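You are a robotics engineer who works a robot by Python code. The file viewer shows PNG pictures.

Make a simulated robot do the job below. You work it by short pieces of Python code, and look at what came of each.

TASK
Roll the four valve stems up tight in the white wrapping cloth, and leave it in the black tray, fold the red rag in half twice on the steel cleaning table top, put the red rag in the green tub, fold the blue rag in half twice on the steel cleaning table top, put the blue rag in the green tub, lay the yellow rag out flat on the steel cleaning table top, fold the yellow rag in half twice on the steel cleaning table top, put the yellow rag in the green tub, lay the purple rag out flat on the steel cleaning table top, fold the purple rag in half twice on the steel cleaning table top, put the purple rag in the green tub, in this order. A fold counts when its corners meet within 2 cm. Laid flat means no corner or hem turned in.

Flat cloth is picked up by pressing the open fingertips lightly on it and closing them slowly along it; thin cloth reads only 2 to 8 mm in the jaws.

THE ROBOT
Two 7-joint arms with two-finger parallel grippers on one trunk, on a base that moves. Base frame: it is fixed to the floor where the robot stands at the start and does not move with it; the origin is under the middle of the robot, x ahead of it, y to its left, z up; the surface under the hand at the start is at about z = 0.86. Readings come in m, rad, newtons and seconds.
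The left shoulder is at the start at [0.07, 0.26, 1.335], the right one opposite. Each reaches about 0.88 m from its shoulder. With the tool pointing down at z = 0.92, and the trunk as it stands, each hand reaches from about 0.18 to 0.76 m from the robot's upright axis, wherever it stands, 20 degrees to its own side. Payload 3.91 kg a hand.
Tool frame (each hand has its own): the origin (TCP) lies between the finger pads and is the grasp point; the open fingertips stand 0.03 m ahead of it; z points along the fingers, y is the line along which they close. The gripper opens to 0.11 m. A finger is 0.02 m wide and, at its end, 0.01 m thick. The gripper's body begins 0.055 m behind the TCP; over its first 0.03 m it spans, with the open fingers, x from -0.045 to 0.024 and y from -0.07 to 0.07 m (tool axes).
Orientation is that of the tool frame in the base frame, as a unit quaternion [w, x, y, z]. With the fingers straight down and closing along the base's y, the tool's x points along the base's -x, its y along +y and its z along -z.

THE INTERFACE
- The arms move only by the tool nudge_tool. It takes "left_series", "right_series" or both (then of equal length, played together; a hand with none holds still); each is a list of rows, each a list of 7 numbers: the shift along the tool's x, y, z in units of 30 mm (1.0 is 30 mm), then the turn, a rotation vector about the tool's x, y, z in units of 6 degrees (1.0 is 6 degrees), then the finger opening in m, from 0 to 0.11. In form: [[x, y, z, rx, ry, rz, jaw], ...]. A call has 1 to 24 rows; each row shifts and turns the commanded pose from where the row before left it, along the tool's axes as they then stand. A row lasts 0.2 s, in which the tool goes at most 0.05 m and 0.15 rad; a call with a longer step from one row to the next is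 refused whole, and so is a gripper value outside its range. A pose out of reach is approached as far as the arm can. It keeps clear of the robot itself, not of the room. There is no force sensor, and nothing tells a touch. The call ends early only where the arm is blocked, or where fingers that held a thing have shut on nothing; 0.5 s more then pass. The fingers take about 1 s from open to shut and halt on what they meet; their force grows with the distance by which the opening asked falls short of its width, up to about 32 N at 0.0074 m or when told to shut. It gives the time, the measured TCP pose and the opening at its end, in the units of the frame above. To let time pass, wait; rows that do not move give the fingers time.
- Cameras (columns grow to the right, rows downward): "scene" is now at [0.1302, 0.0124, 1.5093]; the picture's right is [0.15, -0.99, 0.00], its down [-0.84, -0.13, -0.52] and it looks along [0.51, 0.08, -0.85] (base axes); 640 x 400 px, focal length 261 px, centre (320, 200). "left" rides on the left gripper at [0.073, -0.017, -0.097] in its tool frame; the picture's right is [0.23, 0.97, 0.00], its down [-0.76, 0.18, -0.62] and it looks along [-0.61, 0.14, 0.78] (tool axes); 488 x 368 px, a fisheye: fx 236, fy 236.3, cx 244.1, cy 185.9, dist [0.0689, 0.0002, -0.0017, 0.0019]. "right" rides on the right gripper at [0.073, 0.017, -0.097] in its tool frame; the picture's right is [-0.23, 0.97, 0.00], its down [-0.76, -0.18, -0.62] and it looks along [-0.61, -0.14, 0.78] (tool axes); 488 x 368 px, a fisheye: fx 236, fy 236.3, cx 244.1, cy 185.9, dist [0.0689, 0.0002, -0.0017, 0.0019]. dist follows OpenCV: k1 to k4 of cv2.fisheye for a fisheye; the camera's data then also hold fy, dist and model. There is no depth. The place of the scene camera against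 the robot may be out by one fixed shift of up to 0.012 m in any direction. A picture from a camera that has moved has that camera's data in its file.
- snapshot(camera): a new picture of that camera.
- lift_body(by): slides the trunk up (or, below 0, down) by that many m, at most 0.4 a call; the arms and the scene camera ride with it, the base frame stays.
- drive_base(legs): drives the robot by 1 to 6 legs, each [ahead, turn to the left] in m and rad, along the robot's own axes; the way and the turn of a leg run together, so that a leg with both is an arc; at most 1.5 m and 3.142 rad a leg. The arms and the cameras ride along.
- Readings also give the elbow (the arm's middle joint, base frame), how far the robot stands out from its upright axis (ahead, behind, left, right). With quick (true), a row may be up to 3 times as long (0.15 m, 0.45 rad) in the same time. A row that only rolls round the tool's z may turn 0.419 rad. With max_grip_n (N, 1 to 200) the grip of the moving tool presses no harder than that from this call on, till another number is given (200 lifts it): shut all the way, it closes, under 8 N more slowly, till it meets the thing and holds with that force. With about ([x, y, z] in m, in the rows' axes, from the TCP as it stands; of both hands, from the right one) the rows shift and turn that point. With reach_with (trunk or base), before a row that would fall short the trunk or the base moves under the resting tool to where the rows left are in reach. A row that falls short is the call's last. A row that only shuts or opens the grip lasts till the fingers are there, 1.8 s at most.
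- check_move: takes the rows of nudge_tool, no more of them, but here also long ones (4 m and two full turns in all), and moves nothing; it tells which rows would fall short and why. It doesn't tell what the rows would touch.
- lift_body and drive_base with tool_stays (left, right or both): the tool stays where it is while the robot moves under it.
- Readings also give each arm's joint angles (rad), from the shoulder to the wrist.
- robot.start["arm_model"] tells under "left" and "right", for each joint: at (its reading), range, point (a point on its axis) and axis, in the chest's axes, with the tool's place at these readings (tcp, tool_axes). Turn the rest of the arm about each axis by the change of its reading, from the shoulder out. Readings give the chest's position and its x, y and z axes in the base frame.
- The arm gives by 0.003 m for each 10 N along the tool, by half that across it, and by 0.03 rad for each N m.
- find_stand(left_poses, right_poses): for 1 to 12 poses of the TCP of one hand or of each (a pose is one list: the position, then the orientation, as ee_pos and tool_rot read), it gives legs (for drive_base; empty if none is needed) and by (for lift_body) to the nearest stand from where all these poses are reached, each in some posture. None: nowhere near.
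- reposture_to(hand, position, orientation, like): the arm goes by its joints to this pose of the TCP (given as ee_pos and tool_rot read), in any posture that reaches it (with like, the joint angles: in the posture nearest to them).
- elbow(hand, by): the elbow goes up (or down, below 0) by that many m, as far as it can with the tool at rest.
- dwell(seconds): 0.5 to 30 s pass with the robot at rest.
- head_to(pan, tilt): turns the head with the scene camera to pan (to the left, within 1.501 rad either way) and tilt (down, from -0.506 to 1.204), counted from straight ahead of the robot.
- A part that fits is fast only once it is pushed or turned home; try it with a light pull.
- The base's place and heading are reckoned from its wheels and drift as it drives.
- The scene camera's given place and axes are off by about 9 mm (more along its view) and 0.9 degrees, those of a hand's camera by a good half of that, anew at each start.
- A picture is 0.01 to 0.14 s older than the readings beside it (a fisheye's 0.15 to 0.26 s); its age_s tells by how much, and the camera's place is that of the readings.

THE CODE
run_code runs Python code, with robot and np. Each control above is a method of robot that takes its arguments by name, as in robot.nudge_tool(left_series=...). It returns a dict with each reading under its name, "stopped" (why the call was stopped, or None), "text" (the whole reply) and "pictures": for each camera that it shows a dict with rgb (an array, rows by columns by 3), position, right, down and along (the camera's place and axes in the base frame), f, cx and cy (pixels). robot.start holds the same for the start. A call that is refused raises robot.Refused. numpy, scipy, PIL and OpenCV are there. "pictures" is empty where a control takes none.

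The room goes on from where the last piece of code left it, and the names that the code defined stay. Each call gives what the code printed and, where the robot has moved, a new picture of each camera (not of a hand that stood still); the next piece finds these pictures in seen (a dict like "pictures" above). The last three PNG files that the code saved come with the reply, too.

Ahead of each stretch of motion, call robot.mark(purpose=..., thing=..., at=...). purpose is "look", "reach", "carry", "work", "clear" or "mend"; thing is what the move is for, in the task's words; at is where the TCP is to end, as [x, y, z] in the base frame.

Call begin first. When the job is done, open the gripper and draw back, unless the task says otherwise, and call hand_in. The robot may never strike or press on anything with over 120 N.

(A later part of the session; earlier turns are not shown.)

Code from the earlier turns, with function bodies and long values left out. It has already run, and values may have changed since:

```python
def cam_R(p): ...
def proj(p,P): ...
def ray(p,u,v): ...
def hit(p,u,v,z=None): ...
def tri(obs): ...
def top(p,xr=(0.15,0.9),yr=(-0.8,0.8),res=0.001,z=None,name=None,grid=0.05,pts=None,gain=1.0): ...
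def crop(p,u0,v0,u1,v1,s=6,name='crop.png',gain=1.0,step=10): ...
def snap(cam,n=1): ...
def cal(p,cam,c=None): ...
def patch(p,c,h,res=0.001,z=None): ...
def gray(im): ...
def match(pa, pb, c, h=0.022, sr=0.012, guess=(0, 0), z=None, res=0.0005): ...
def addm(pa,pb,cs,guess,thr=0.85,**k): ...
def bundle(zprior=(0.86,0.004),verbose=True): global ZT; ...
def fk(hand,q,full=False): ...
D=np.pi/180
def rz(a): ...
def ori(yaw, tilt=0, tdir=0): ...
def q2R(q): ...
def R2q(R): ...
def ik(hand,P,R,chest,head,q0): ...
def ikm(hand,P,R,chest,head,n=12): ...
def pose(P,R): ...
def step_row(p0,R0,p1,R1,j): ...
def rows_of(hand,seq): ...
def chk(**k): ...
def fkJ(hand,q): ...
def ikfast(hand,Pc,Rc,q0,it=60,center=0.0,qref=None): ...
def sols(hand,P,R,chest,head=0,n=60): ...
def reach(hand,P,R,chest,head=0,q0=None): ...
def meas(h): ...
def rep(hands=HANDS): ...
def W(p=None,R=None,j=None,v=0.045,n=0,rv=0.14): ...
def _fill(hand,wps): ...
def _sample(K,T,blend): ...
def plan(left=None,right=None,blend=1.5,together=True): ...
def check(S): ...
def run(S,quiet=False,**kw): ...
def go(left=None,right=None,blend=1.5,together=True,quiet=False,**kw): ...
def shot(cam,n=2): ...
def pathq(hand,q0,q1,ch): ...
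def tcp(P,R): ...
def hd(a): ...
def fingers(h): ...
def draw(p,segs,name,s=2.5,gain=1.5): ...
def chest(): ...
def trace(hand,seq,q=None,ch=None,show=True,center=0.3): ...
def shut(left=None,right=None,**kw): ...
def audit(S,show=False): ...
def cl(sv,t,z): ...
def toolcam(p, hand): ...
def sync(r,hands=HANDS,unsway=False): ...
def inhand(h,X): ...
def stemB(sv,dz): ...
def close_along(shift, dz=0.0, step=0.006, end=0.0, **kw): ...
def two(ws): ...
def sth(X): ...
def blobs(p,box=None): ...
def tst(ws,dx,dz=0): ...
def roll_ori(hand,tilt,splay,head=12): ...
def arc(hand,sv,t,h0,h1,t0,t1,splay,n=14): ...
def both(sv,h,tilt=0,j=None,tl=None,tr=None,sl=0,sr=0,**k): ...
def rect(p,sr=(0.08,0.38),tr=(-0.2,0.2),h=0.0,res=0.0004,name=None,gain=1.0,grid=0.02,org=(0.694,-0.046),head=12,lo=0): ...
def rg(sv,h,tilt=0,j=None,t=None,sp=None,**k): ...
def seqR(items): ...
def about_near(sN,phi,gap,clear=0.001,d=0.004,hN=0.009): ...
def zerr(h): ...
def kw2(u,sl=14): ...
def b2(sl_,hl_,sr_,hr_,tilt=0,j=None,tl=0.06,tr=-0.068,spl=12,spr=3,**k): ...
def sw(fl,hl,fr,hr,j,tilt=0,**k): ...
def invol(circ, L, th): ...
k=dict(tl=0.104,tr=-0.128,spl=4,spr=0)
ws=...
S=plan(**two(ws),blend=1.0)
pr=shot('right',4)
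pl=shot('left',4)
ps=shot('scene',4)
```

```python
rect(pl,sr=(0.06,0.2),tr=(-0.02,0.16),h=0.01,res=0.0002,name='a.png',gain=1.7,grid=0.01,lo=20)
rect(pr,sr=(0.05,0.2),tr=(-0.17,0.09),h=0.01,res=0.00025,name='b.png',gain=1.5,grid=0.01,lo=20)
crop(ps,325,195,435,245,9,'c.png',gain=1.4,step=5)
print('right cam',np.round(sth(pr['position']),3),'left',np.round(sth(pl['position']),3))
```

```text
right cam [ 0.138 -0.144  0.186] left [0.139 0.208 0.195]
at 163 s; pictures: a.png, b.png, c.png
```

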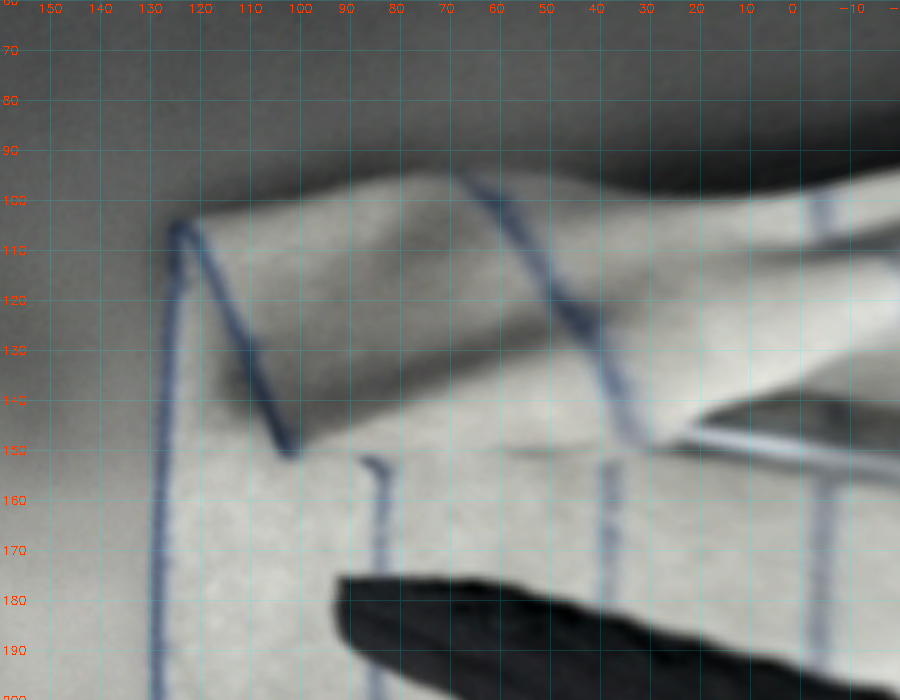

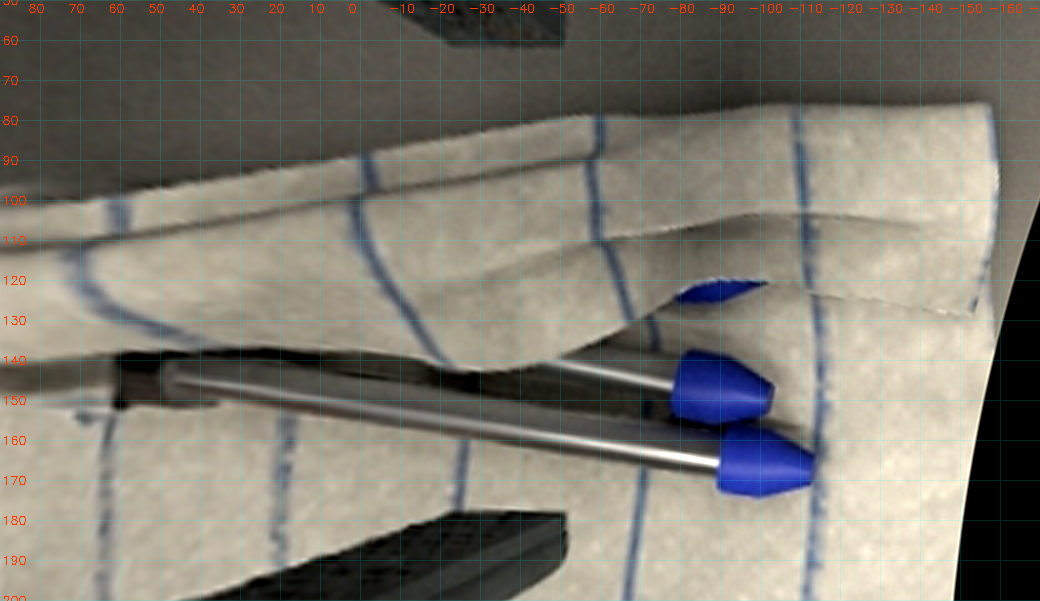

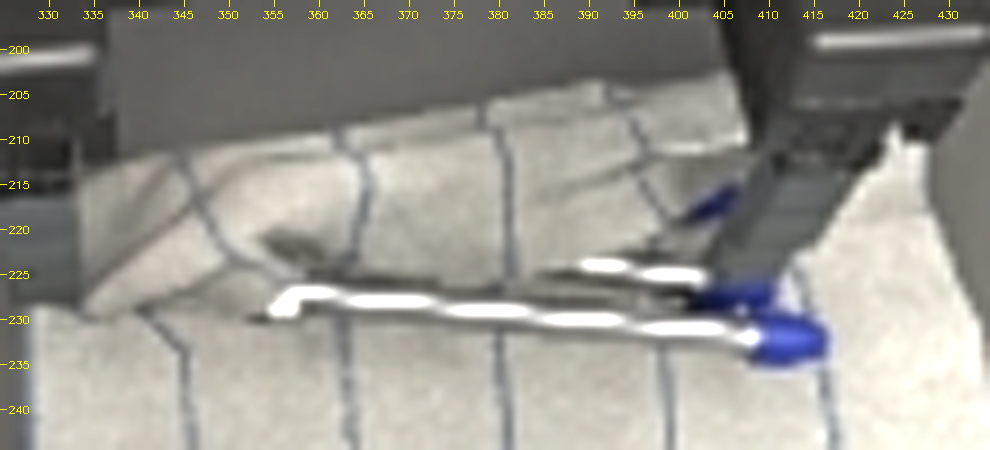

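```python
def faces(sf,sn,tilt,hn,t,sp=0,**k):
    # pose from far/near inner faces (s) and near tip height
    g=(sn-sf)/np.cos(tilt*D);return rg((sf+sn)/2,hn+(g/2+0.008)*np.sin(tilt*D),tilt,g,t,sp,**k)
TG=-0.055
robot.mark(purpose='work',thing='four valve stems (gather them tight under the flap)',at=[float(x) for x in rg(0.128,0.003,0,0.05,TG,0)['p']])
go(right=[faces(0.071,0.175,0,0.03,TG,v=0.02),faces(0.071,0.175,0,0.002,TG,v=0.01)],blend=1.0)
run(seqR([faces(0.078,0.170,0,0.002,TG),faces(0.085,0.166,1,0.002,TG),faces(0.090,0.163,2,0.002,TG),faces(0.095,0.161,3.5,0.002,TG),faces(0.095,0.161,3.5,0.002,TG)]),max_grip_n=12)
pr=shot('right',3);pl=shot('left',3);ps=shot('scene',3)
crop(pl,170,80,330,240,5,'a.png',gain=1.6,step=20)
crop(pr,110,0,370,260,4,'b.png',gain=1.4,step=20)
crop(ps,325,195,435,245,9,'c.png',gain=1.4,step=5)
```

```text
right p=[ 0.5845 -0.1258  0.8937] err_mm=[-0.6 -0.4  0.7] rot_err=0.003 gap=0.1037 q=[ 1.45  0.24 -2.05  1.6  -1.06 -0.13  1.15]
t=164.7 stopped=None chest=[0.0963, -0.0006, 1.335]
right p=[ 0.5781 -0.1267  0.8957] err_mm=[-0.3  0.1  0.2] rot_err=0.003 gap=0.0734 q=[ 1.45  0.26 -2.05  1.69 -1.05 -0.23  1.19]
t=166.8 stopped=None chest=[0.0964, -0.0005, 1.335]
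at 167 s; pictures: scene, right, a.png, b.png, c.png
```

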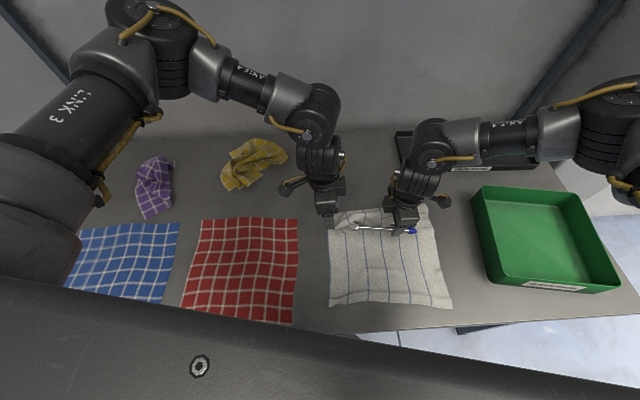

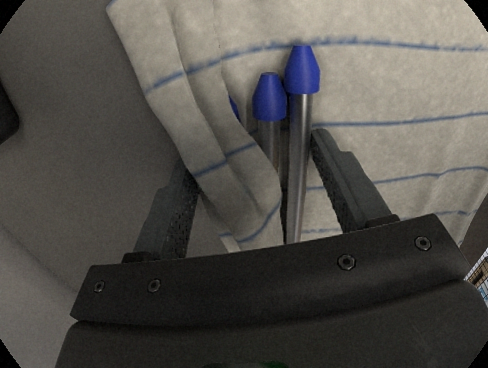

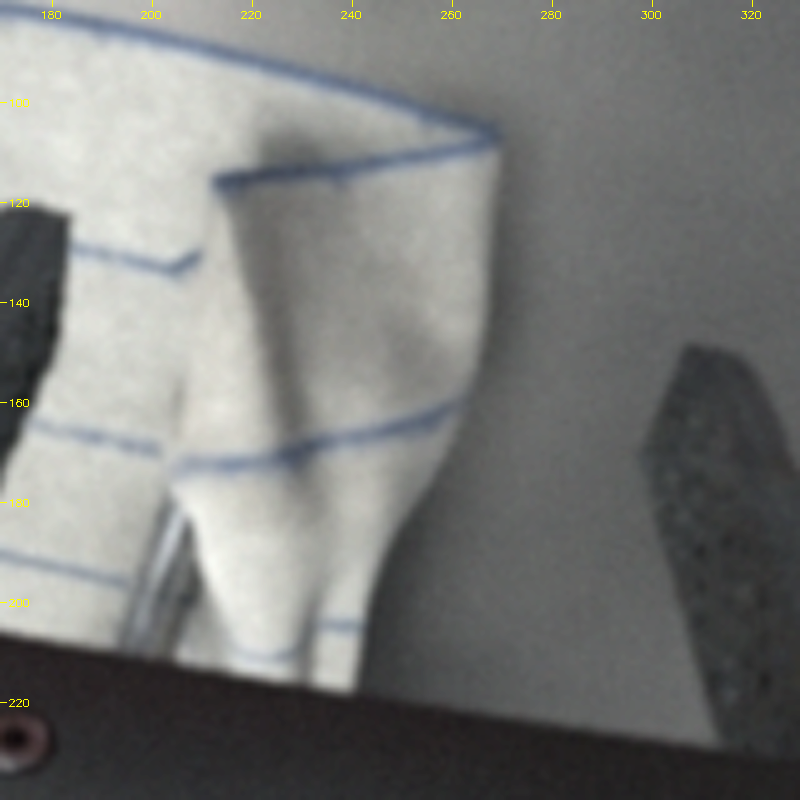

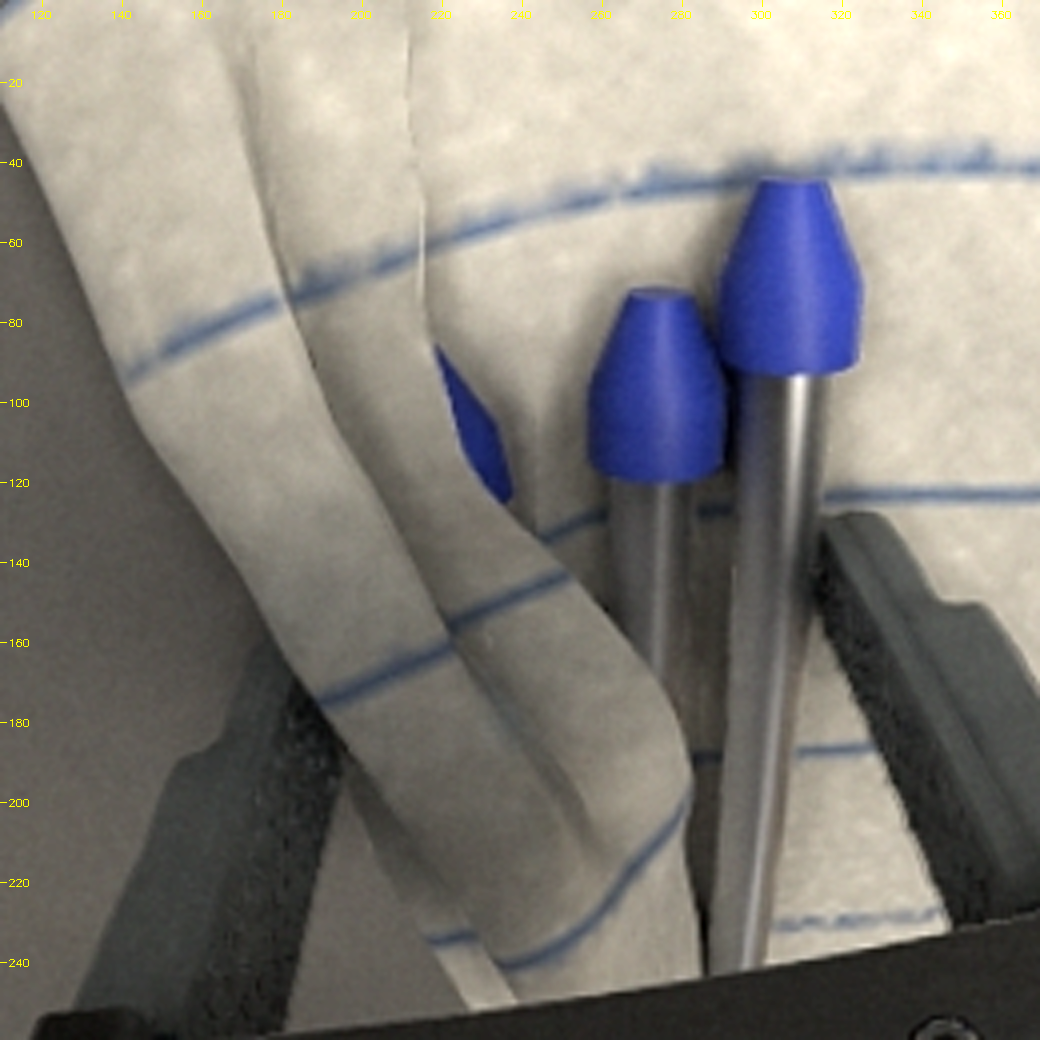

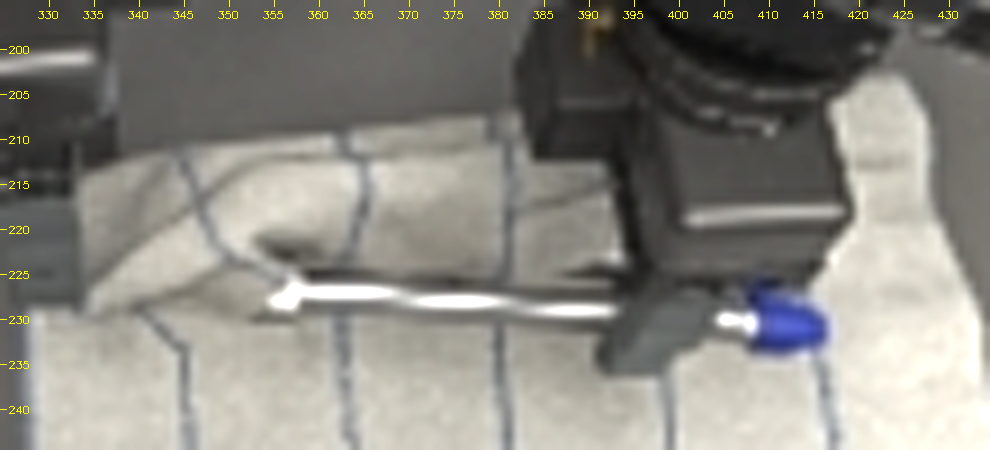

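```python
run(seqR([faces(0.096,0.162,6,0.0025,TG),faces(0.098,0.162,9,0.003,TG),faces(0.101,0.162,12,0.003,TG),faces(0.104,0.161,15,0.003,TG),faces(0.107,0.161,17,0.003,TG),faces(0.107,0.161,17,0.003,TG)]),max_grip_n=20)
pr=shot('right',3);pl=shot('left',3);ps=shot('scene',3)
crop(pl,170,80,330,240,5,'a.png',gain=1.6,step=20)
crop(pr,110,0,370,260,4,'b.png',gain=1.4,step=20)
crop(ps,325,195,435,245,9,'c.png',gain=1.4,step=5)
```

```text
right p=[ 0.5651 -0.1299  0.9036] err_mm=[-0.7 -0.4  0.3] rot_err=0.005 gap=0.0564 q=[ 1.44  0.32 -2.07  1.91 -1.   -0.58  1.3 ]
t=168.7 stopped=None chest=[0.0963, -0.0008, 1.335]
at 169 s; pictures: scene, right, a.png, b.png, c.png
```

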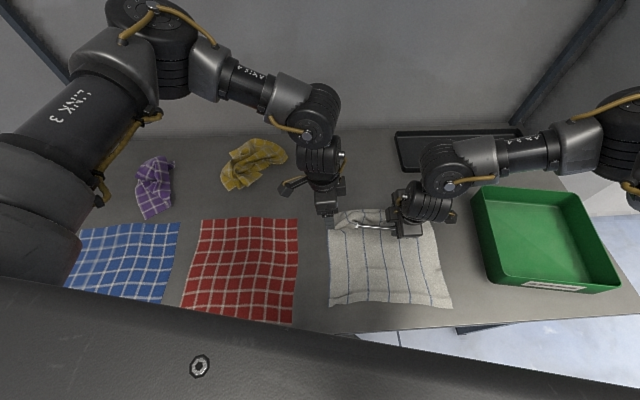

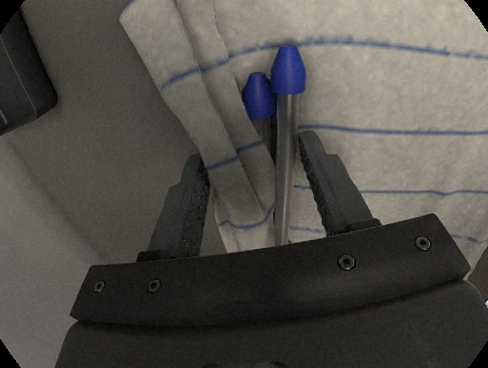

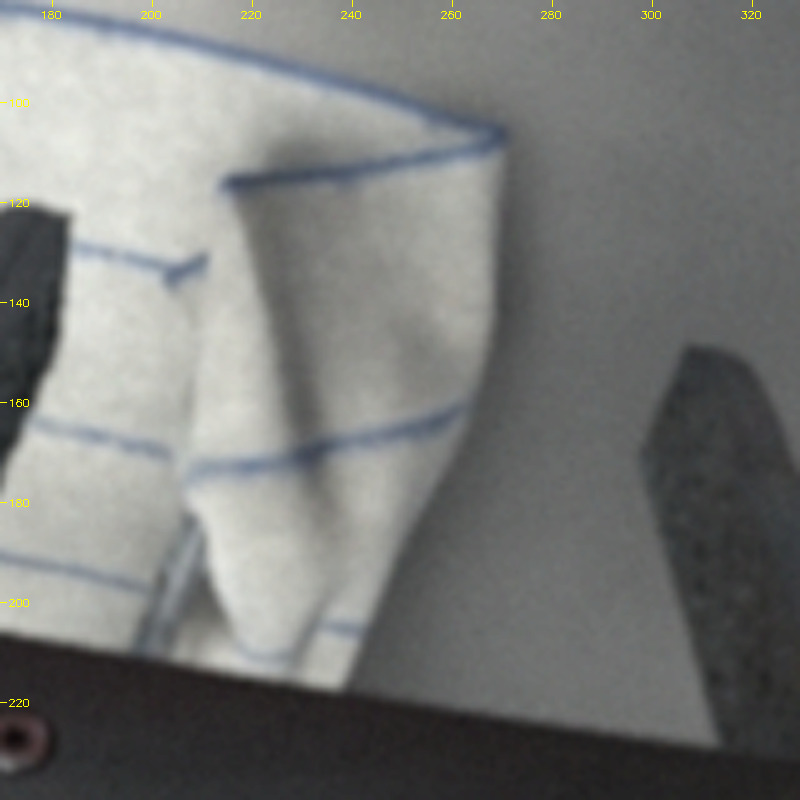

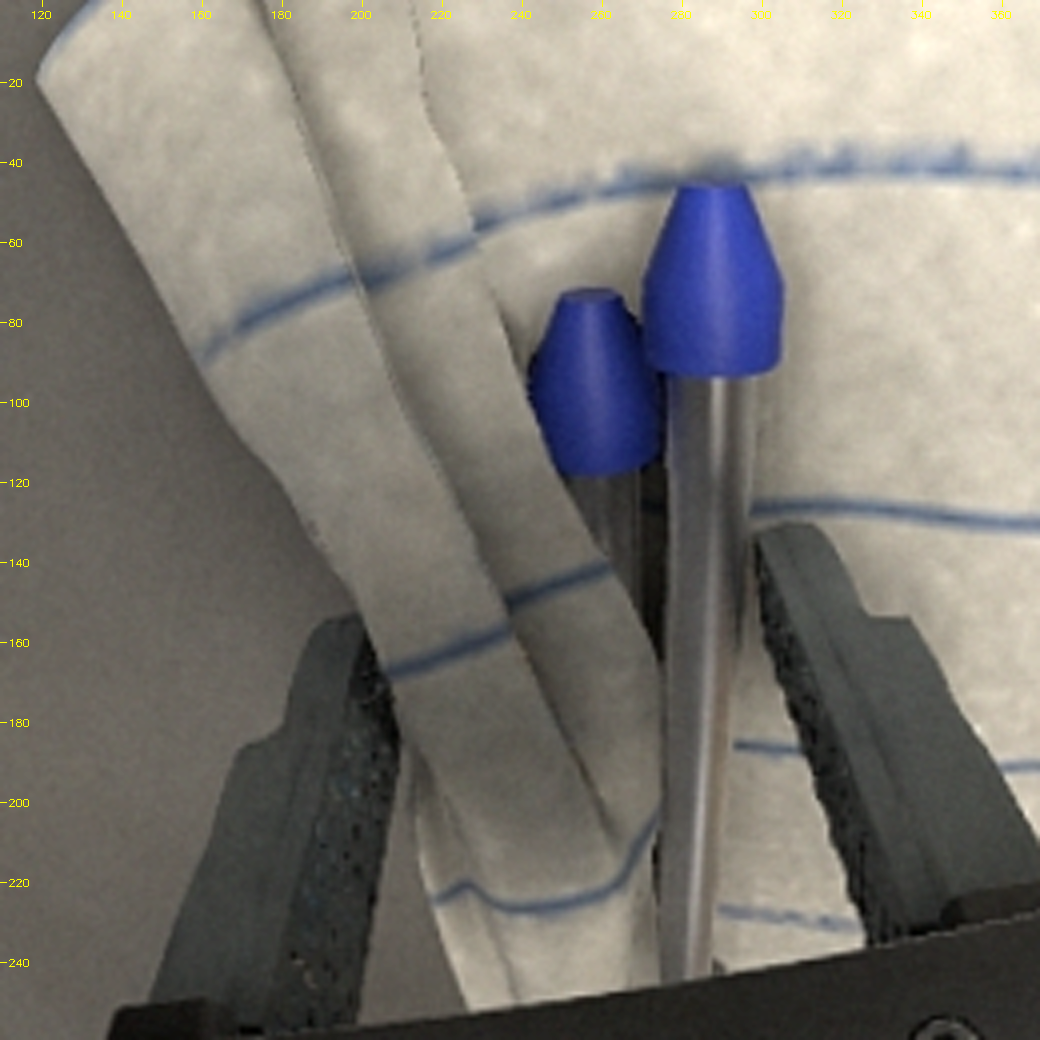

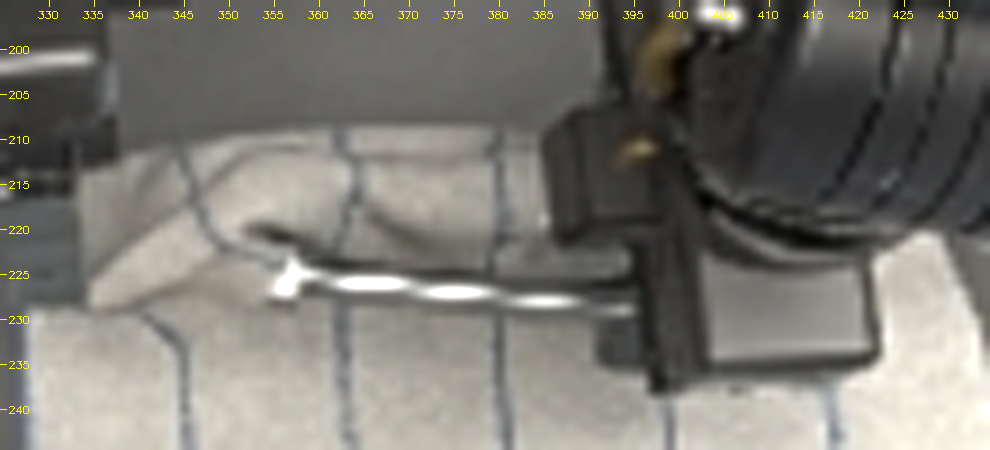

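```python
run(seqR([faces(0.109,0.159,18,0.003,TG),faces(0.111,0.157,19,0.003,TG),faces(0.113,0.155,20,0.003,TG),faces(0.113,0.155,20,0.003,TG)]),max_grip_n=12)
pr=shot('right',3);pl=shot('left',3);ps=shot('scene',3)
crop(pl,170,80,330,240,5,'a.png',gain=1.6,step=20)
crop(pr,110,0,370,260,4,'b.png',gain=1.4,step=20)
rect(pr,sr=(0.05,0.2),tr=(-0.17,0.03),h=0.012,res=0.00022,name='c.png',gain=1.5,grid=0.01,lo=20)
```

```text
right p=[ 0.5638 -0.1301  0.9044] err_mm=[-0.5 -0.3  1.8] rot_err=0.006 gap=0.0530 q=[ 1.44  0.32 -2.1   1.94 -0.98 -0.66  1.31]
t=170.5 stopped=None chest=[0.0959, -0.0003, 1.3354]
at 171 s; pictures: scene, right, a.png, b.png, c.png
```

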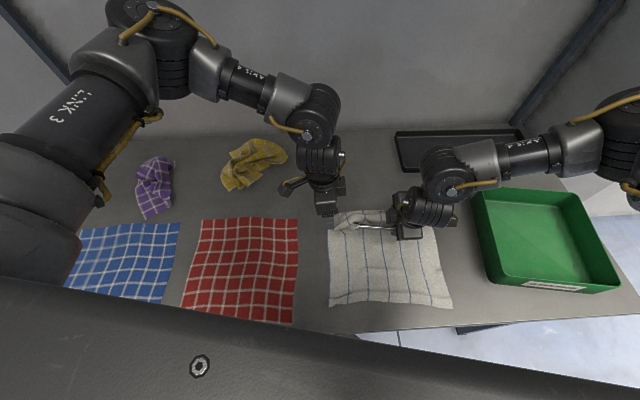

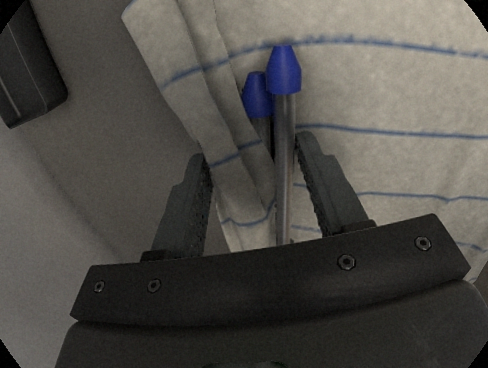

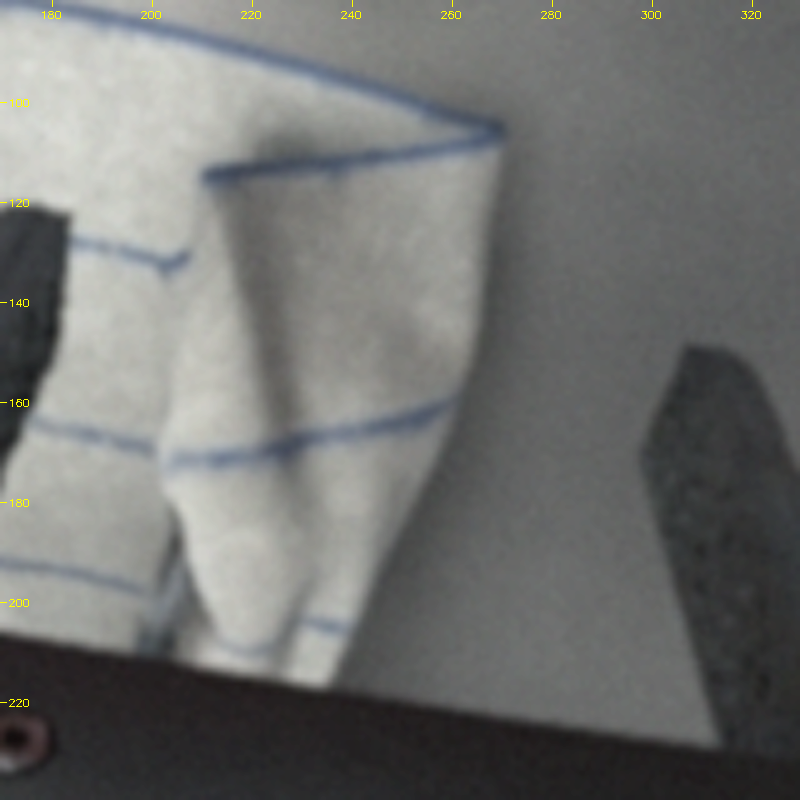

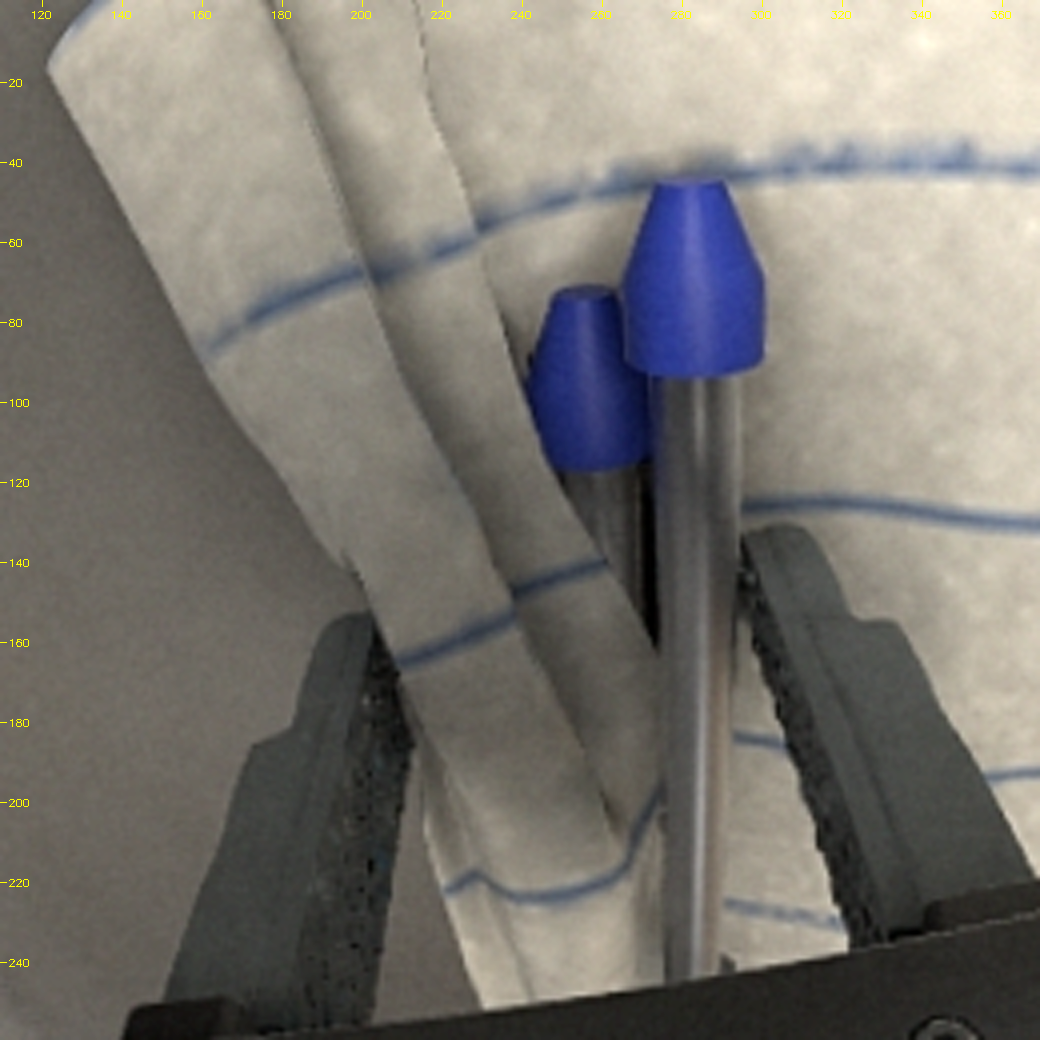

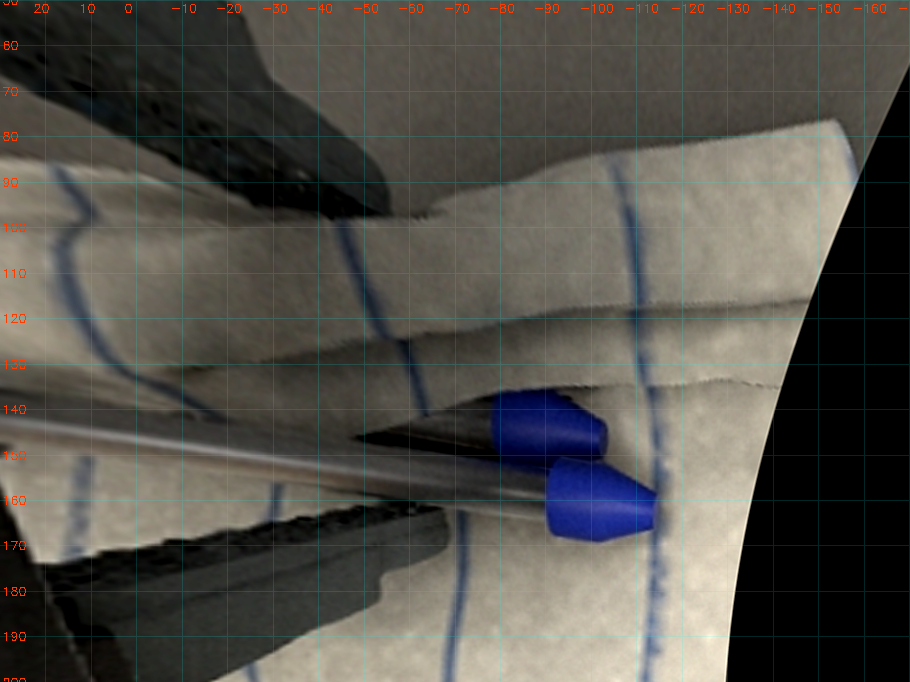

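```python
S=seqR([faces(0.114,0.156,22.5,0.005,TG),faces(0.116,0.157,25,0.0055,TG),faces(0.119,0.157,27,0.0055,TG),faces(0.122,0.157,29,0.005,TG),faces(0.122,0.157,29,0.005,TG)]);audit(S)
run(S,max_grip_n=12)
pr=shot('right',3);pl=shot('left',3);ps=shot('scene',3)
crop(pl,170,80,330,240,5,'a.png',gain=1.6,step=20)
crop(pr,110,0,370,260,4,'b.png',gain=1.4,step=20)
rect(pr,sr=(0.05,0.2),tr=(-0.17,0.03),h=0.012,res=0.00022,name='c.png',gain=1.5,grid=0.01,lo=20)
```

```text
right rows 5 min elbow 1.95 max step 0.07 max err 0.0000 q2min 0.37 q5min -1.09
every row is in reach
right p=[ 0.5538 -0.132   0.9061] err_mm=[-1.  -0.2  0.3] rot_err=0.004 gap=0.0398 q=[ 1.4   0.33 -2.13  2.03 -0.97 -0.9   1.37]
t=174.7 stopped=None chest=[0.0963, -0.0004, 1.3353]
at 175 s; pictures: scene, right, a.png, b.png, c.png
```

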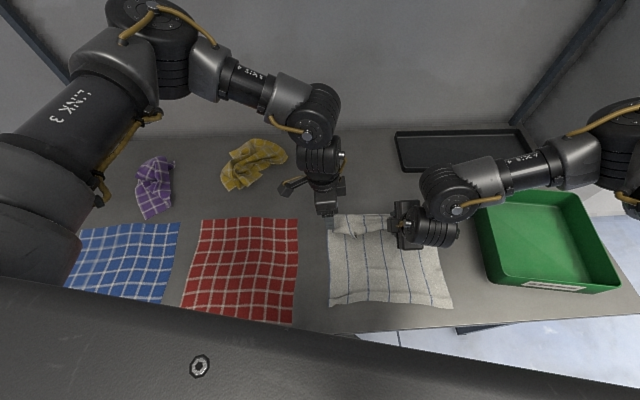

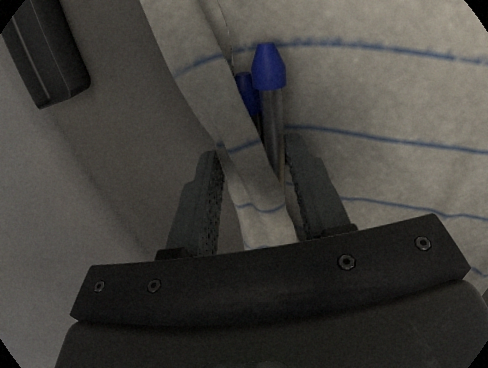

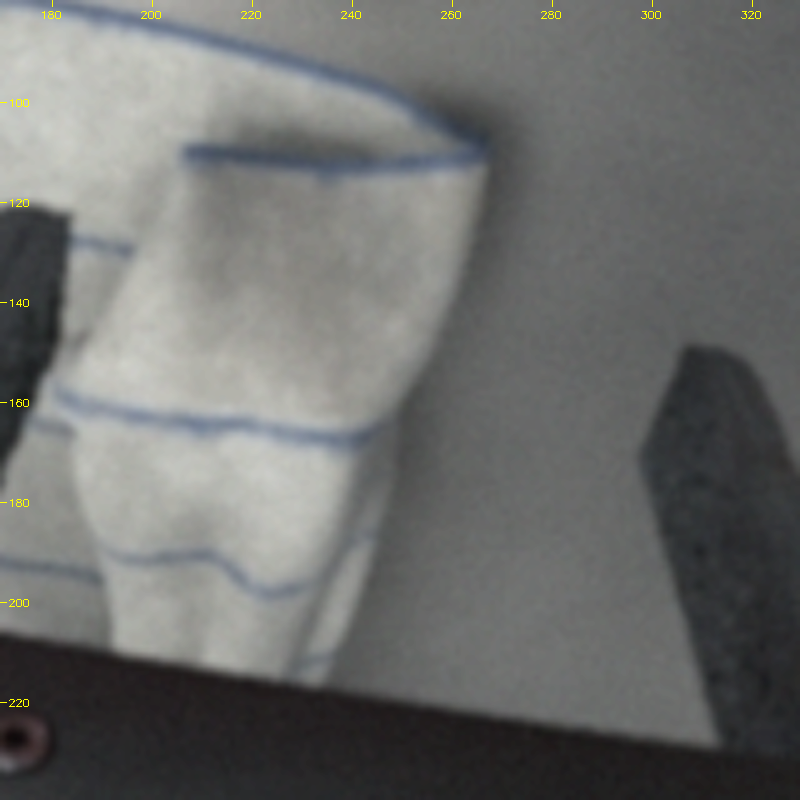

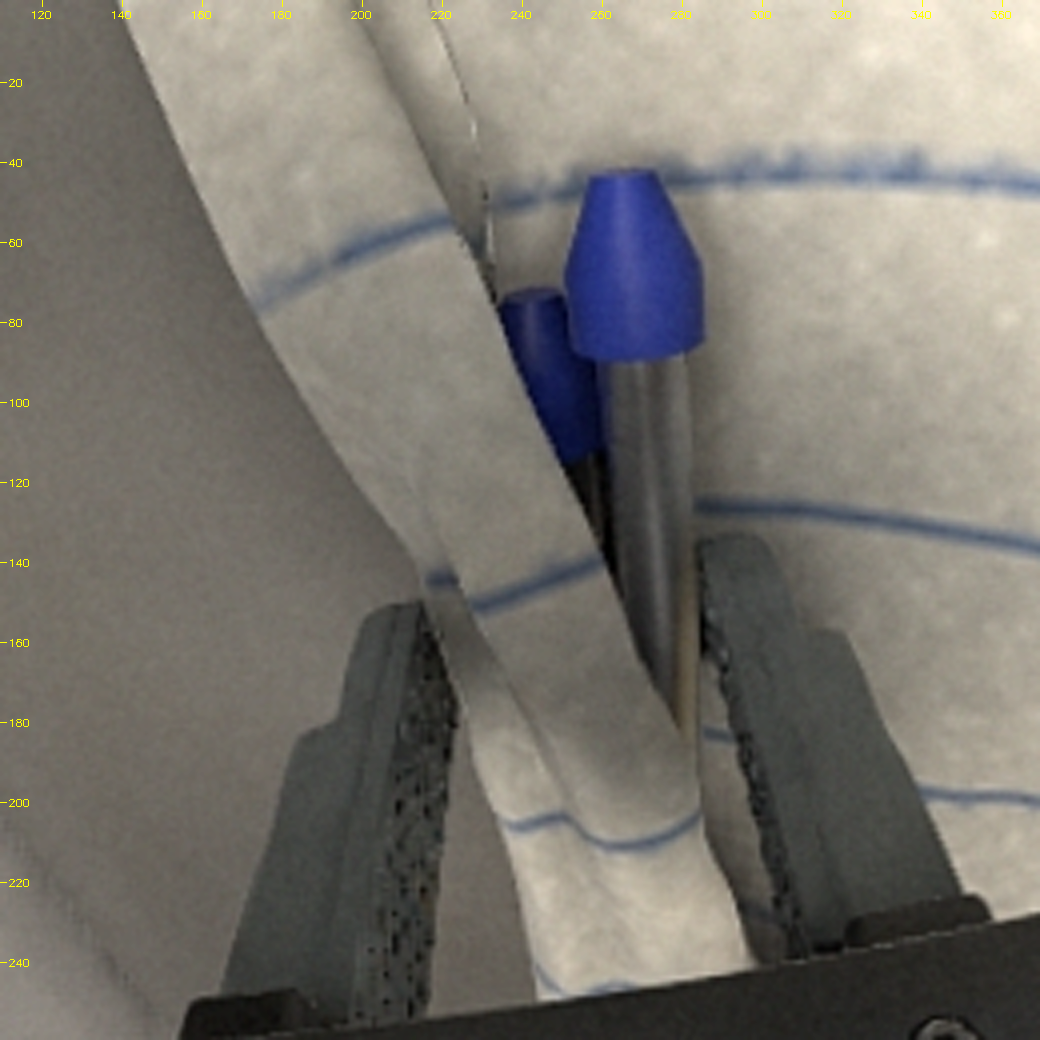

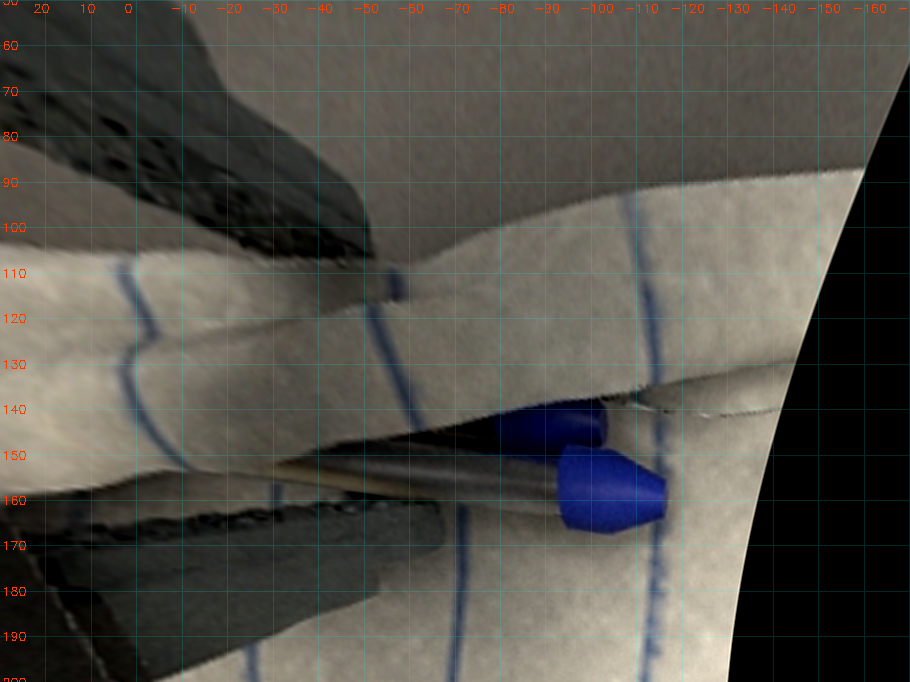

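```python
pl=shot('left',5);ps=shot('scene',5)
rect(pl,sr=(0.06,0.2),tr=(-0.04,0.16),h=0.01,res=0.0002,name='a.png',gain=1.7,grid=0.01,lo=20)
crop(ps,325,200,435,250,9,'b.png',gain=1.4,step=5)
rect(ps,sr=(0.04,0.24),tr=(-0.2,0.2),h=0.01,res=0.0004,name='c.png',gain=1.6,lo=30,grid=0.01)
```

```text
at 175 s; pictures: a.png, b.png, c.png
```

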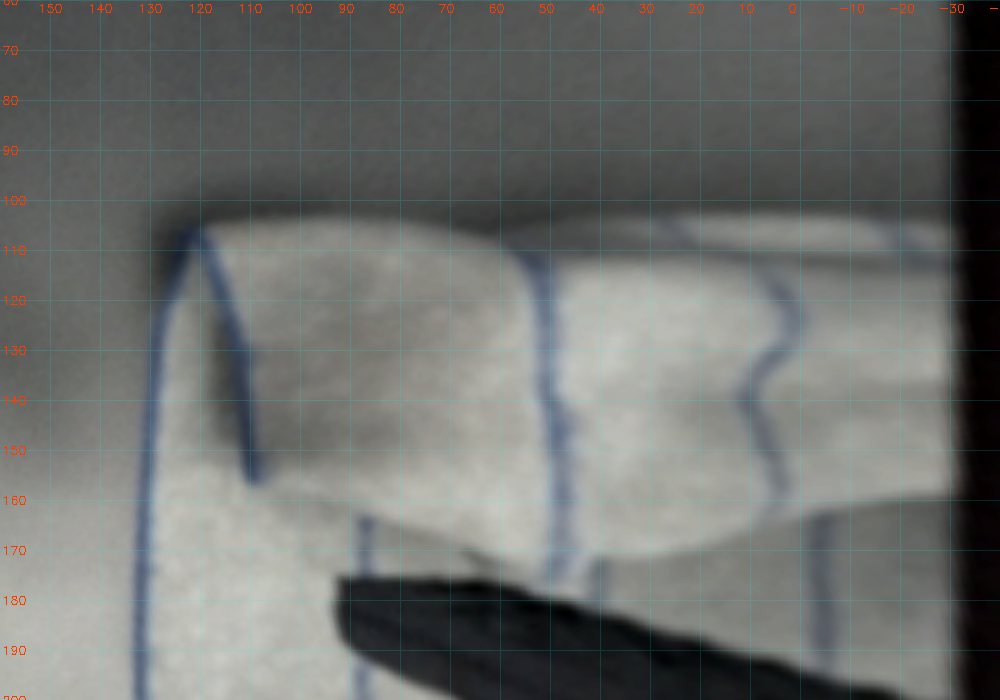

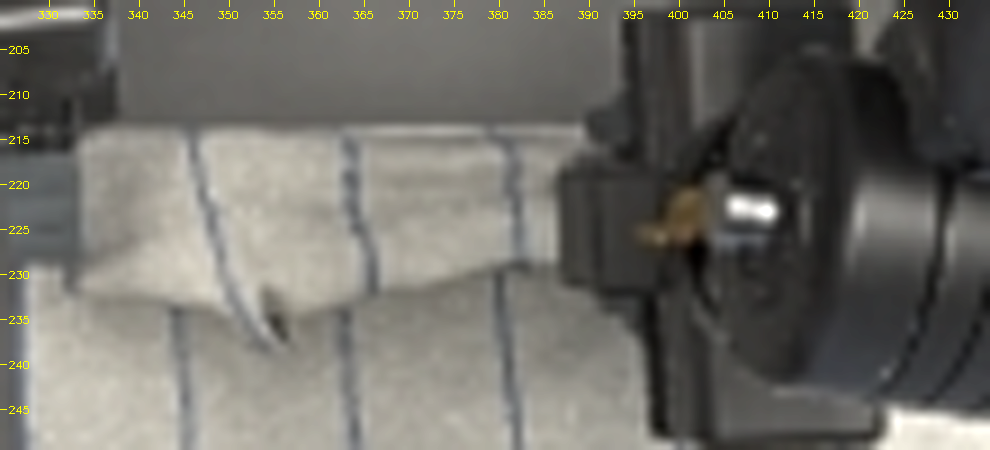

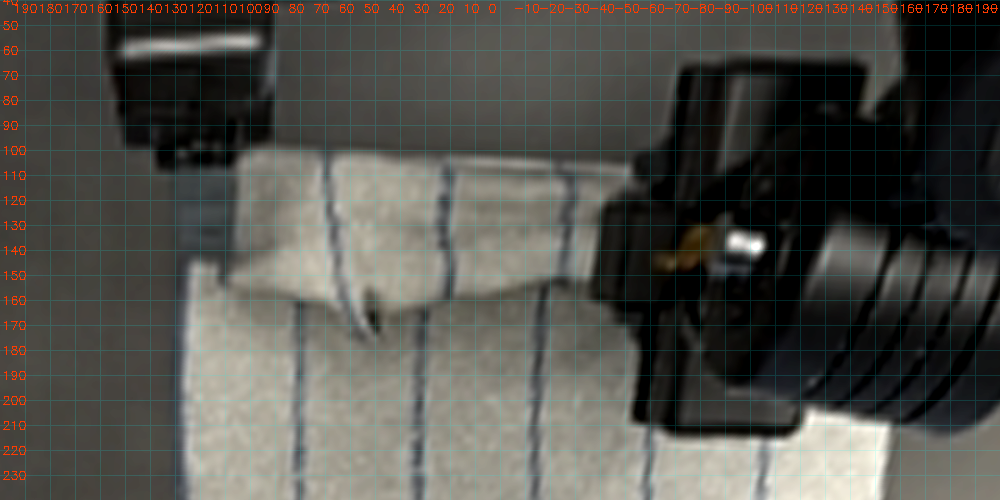

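```python
robot.mark(purpose='clear',thing='four valve stems',at=[float(x) for x in rg(0.15,0.06,0,0.06,-0.08,0)['p']])
w1=faces(0.118,0.164,29,0.005,TG,n=2);w2=faces(0.110,0.172,22,0.014,TG,n=2)
go(right=[w1,w2,rg(0.145,0.06,5,0.07,-0.075,0,v=0.025)],blend=1.0,max_grip_n=200)
pr=shot('right',4);pl=shot('left',4);ps=shot('scene',4)
rect(pl,sr=(0.06,0.2),tr=(-0.04,0.16),h=0.01,res=0.0002,name='a.png',gain=1.7,grid=0.01,lo=20)
rect(pr,sr=(0.05,0.2),tr=(-0.17,0.09),h=0.01,res=0.00025,name='b.png',gain=1.5,grid=0.01,lo=20)
rect(ps,sr=(0.04,0.38),tr=(-0.2,0.2),h=0.01,res=0.0004,name='c.png',gain=1.6,lo=30,grid=0.02)
```

```text
right p=[ 0.5645 -0.1502  0.9509] err_mm=[-0.7 -0.1  0. ] rot_err=0.003 gap=0.0697 q=[ 1.57  0.35 -2.04  1.9  -1.1  -0.23  1.3 ]
t=176.9 stopped=None chest=[0.0963, -0.0005, 1.3341]
at 177 s; pictures: scene, right, a.png, b.png, c.png
```

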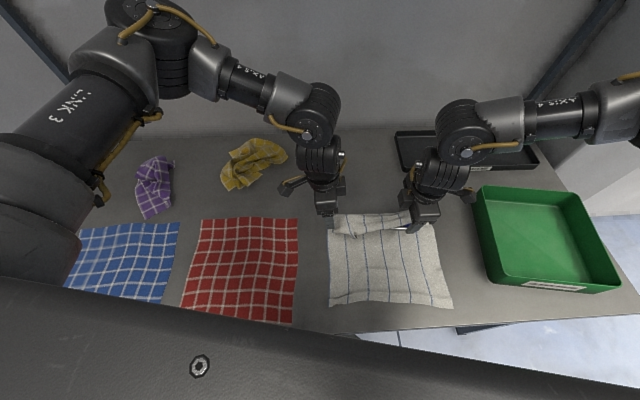

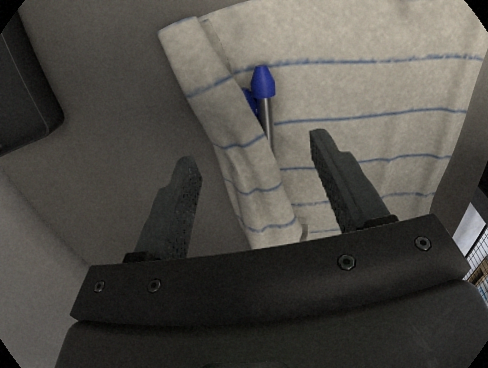

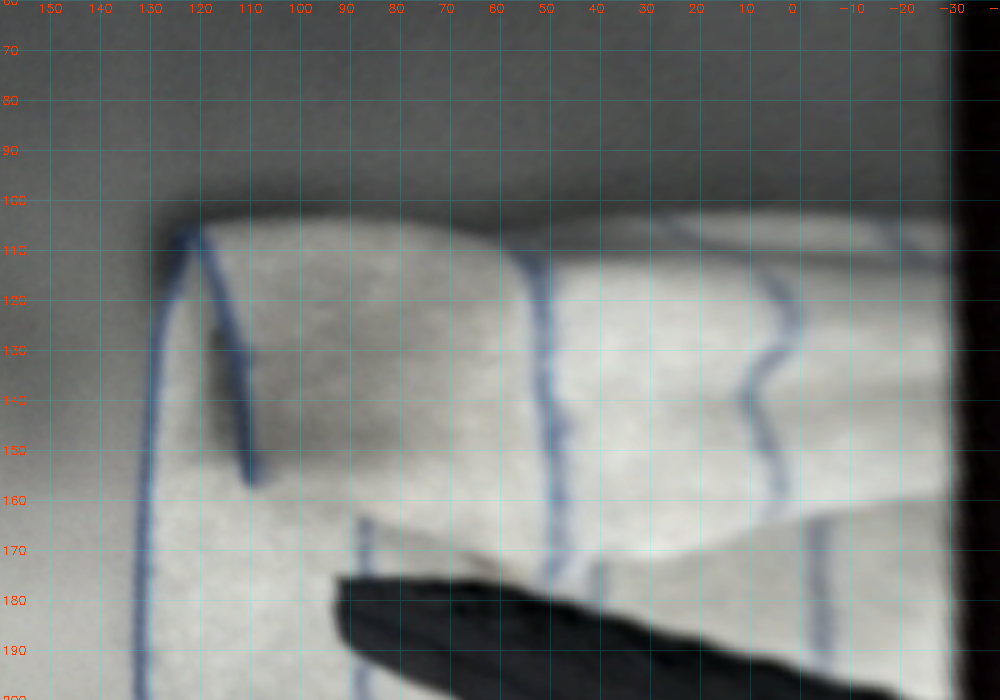

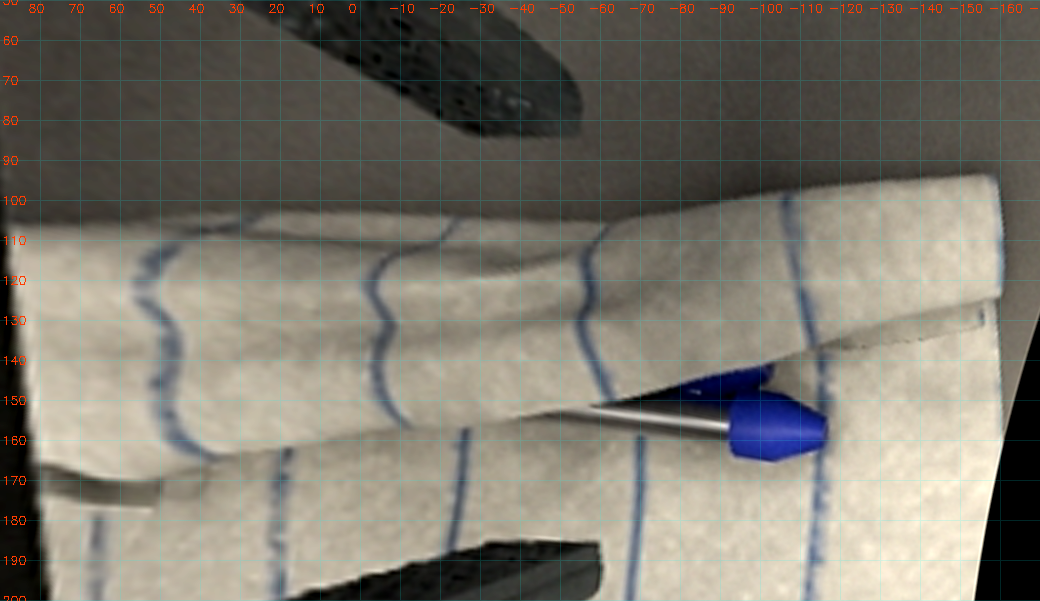

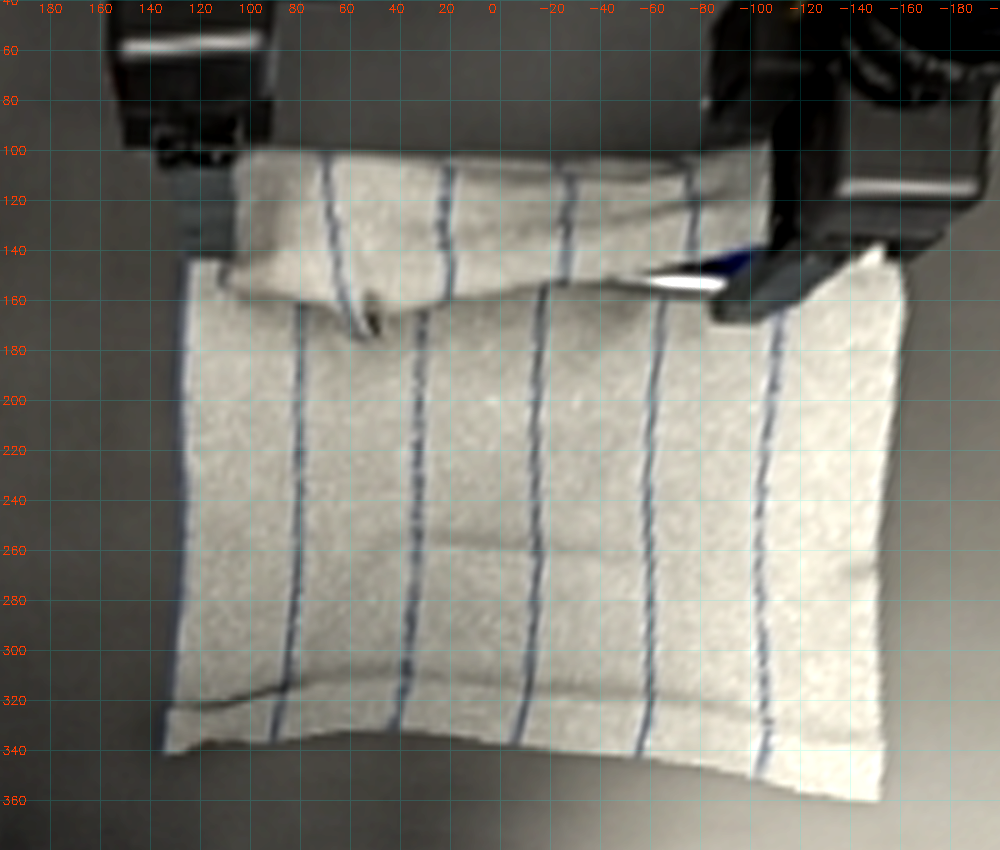

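```python
k=dict(tl=0.098,tr=-0.113,spl=4,spr=0)
ws=[b2(0.22,0.06,0.24,0.055,0,0.04,tl=0.11,tr=-0.1,spl=5,spr=0,v=0.04),b2(0.308,0.03,0.325,0.03,0,0.028,**k,v=0.035),b2(0.319,0.012,0.336,0.012,0,0.028,**k,v=0.02),b2(0.319,-0.001,0.336,-0.0015,0,0.028,**k,v=0.007)]
robot.mark(purpose='reach',thing='white wrapping cloth (near edge)',at=[float(x) for x in ws[-1][1]['p']])
S=plan(**two(ws));audit(S);run(S,max_grip_n=200)
pr=shot('right',2);pl=shot('left',2)
crop(pl,150,60,350,220,4,'a.png',gain=1.5,step=20)
crop(pr,150,60,350,220,4,'b.png',gain=1.4,step=20)
```

```text
left rows 10 min elbow 1.85 max step 0.13 max err 0.0000 q2min -0.21 q5min -1.19
right rows 10 min elbow 1.93 max step 0.10 max err 0.0000 q2min 0.36 q5min -1.09
every row is in reach
left p=[ 0.362  -0.0147  0.8918] err_mm=[ 0.8 -0.3  1.9] rot_err=0.009 gap=0.0279 q=[ 1.34 -0.19 -2.09  2.02 -1.17 -0.47  2.39]
right p=[ 0.388  -0.2265  0.8911] err_mm=[-0.8 -0.1  1.6] rot_err=0.003 gap=0.0286 q=[ 1.35  0.51 -2.18  2.31 -1.13 -0.62  1.52]
t=179.3 stopped=None chest=[0.0956, -0.0003, 1.3349]
at 179 s; pictures: scene, right, left, a.png, b.png
```

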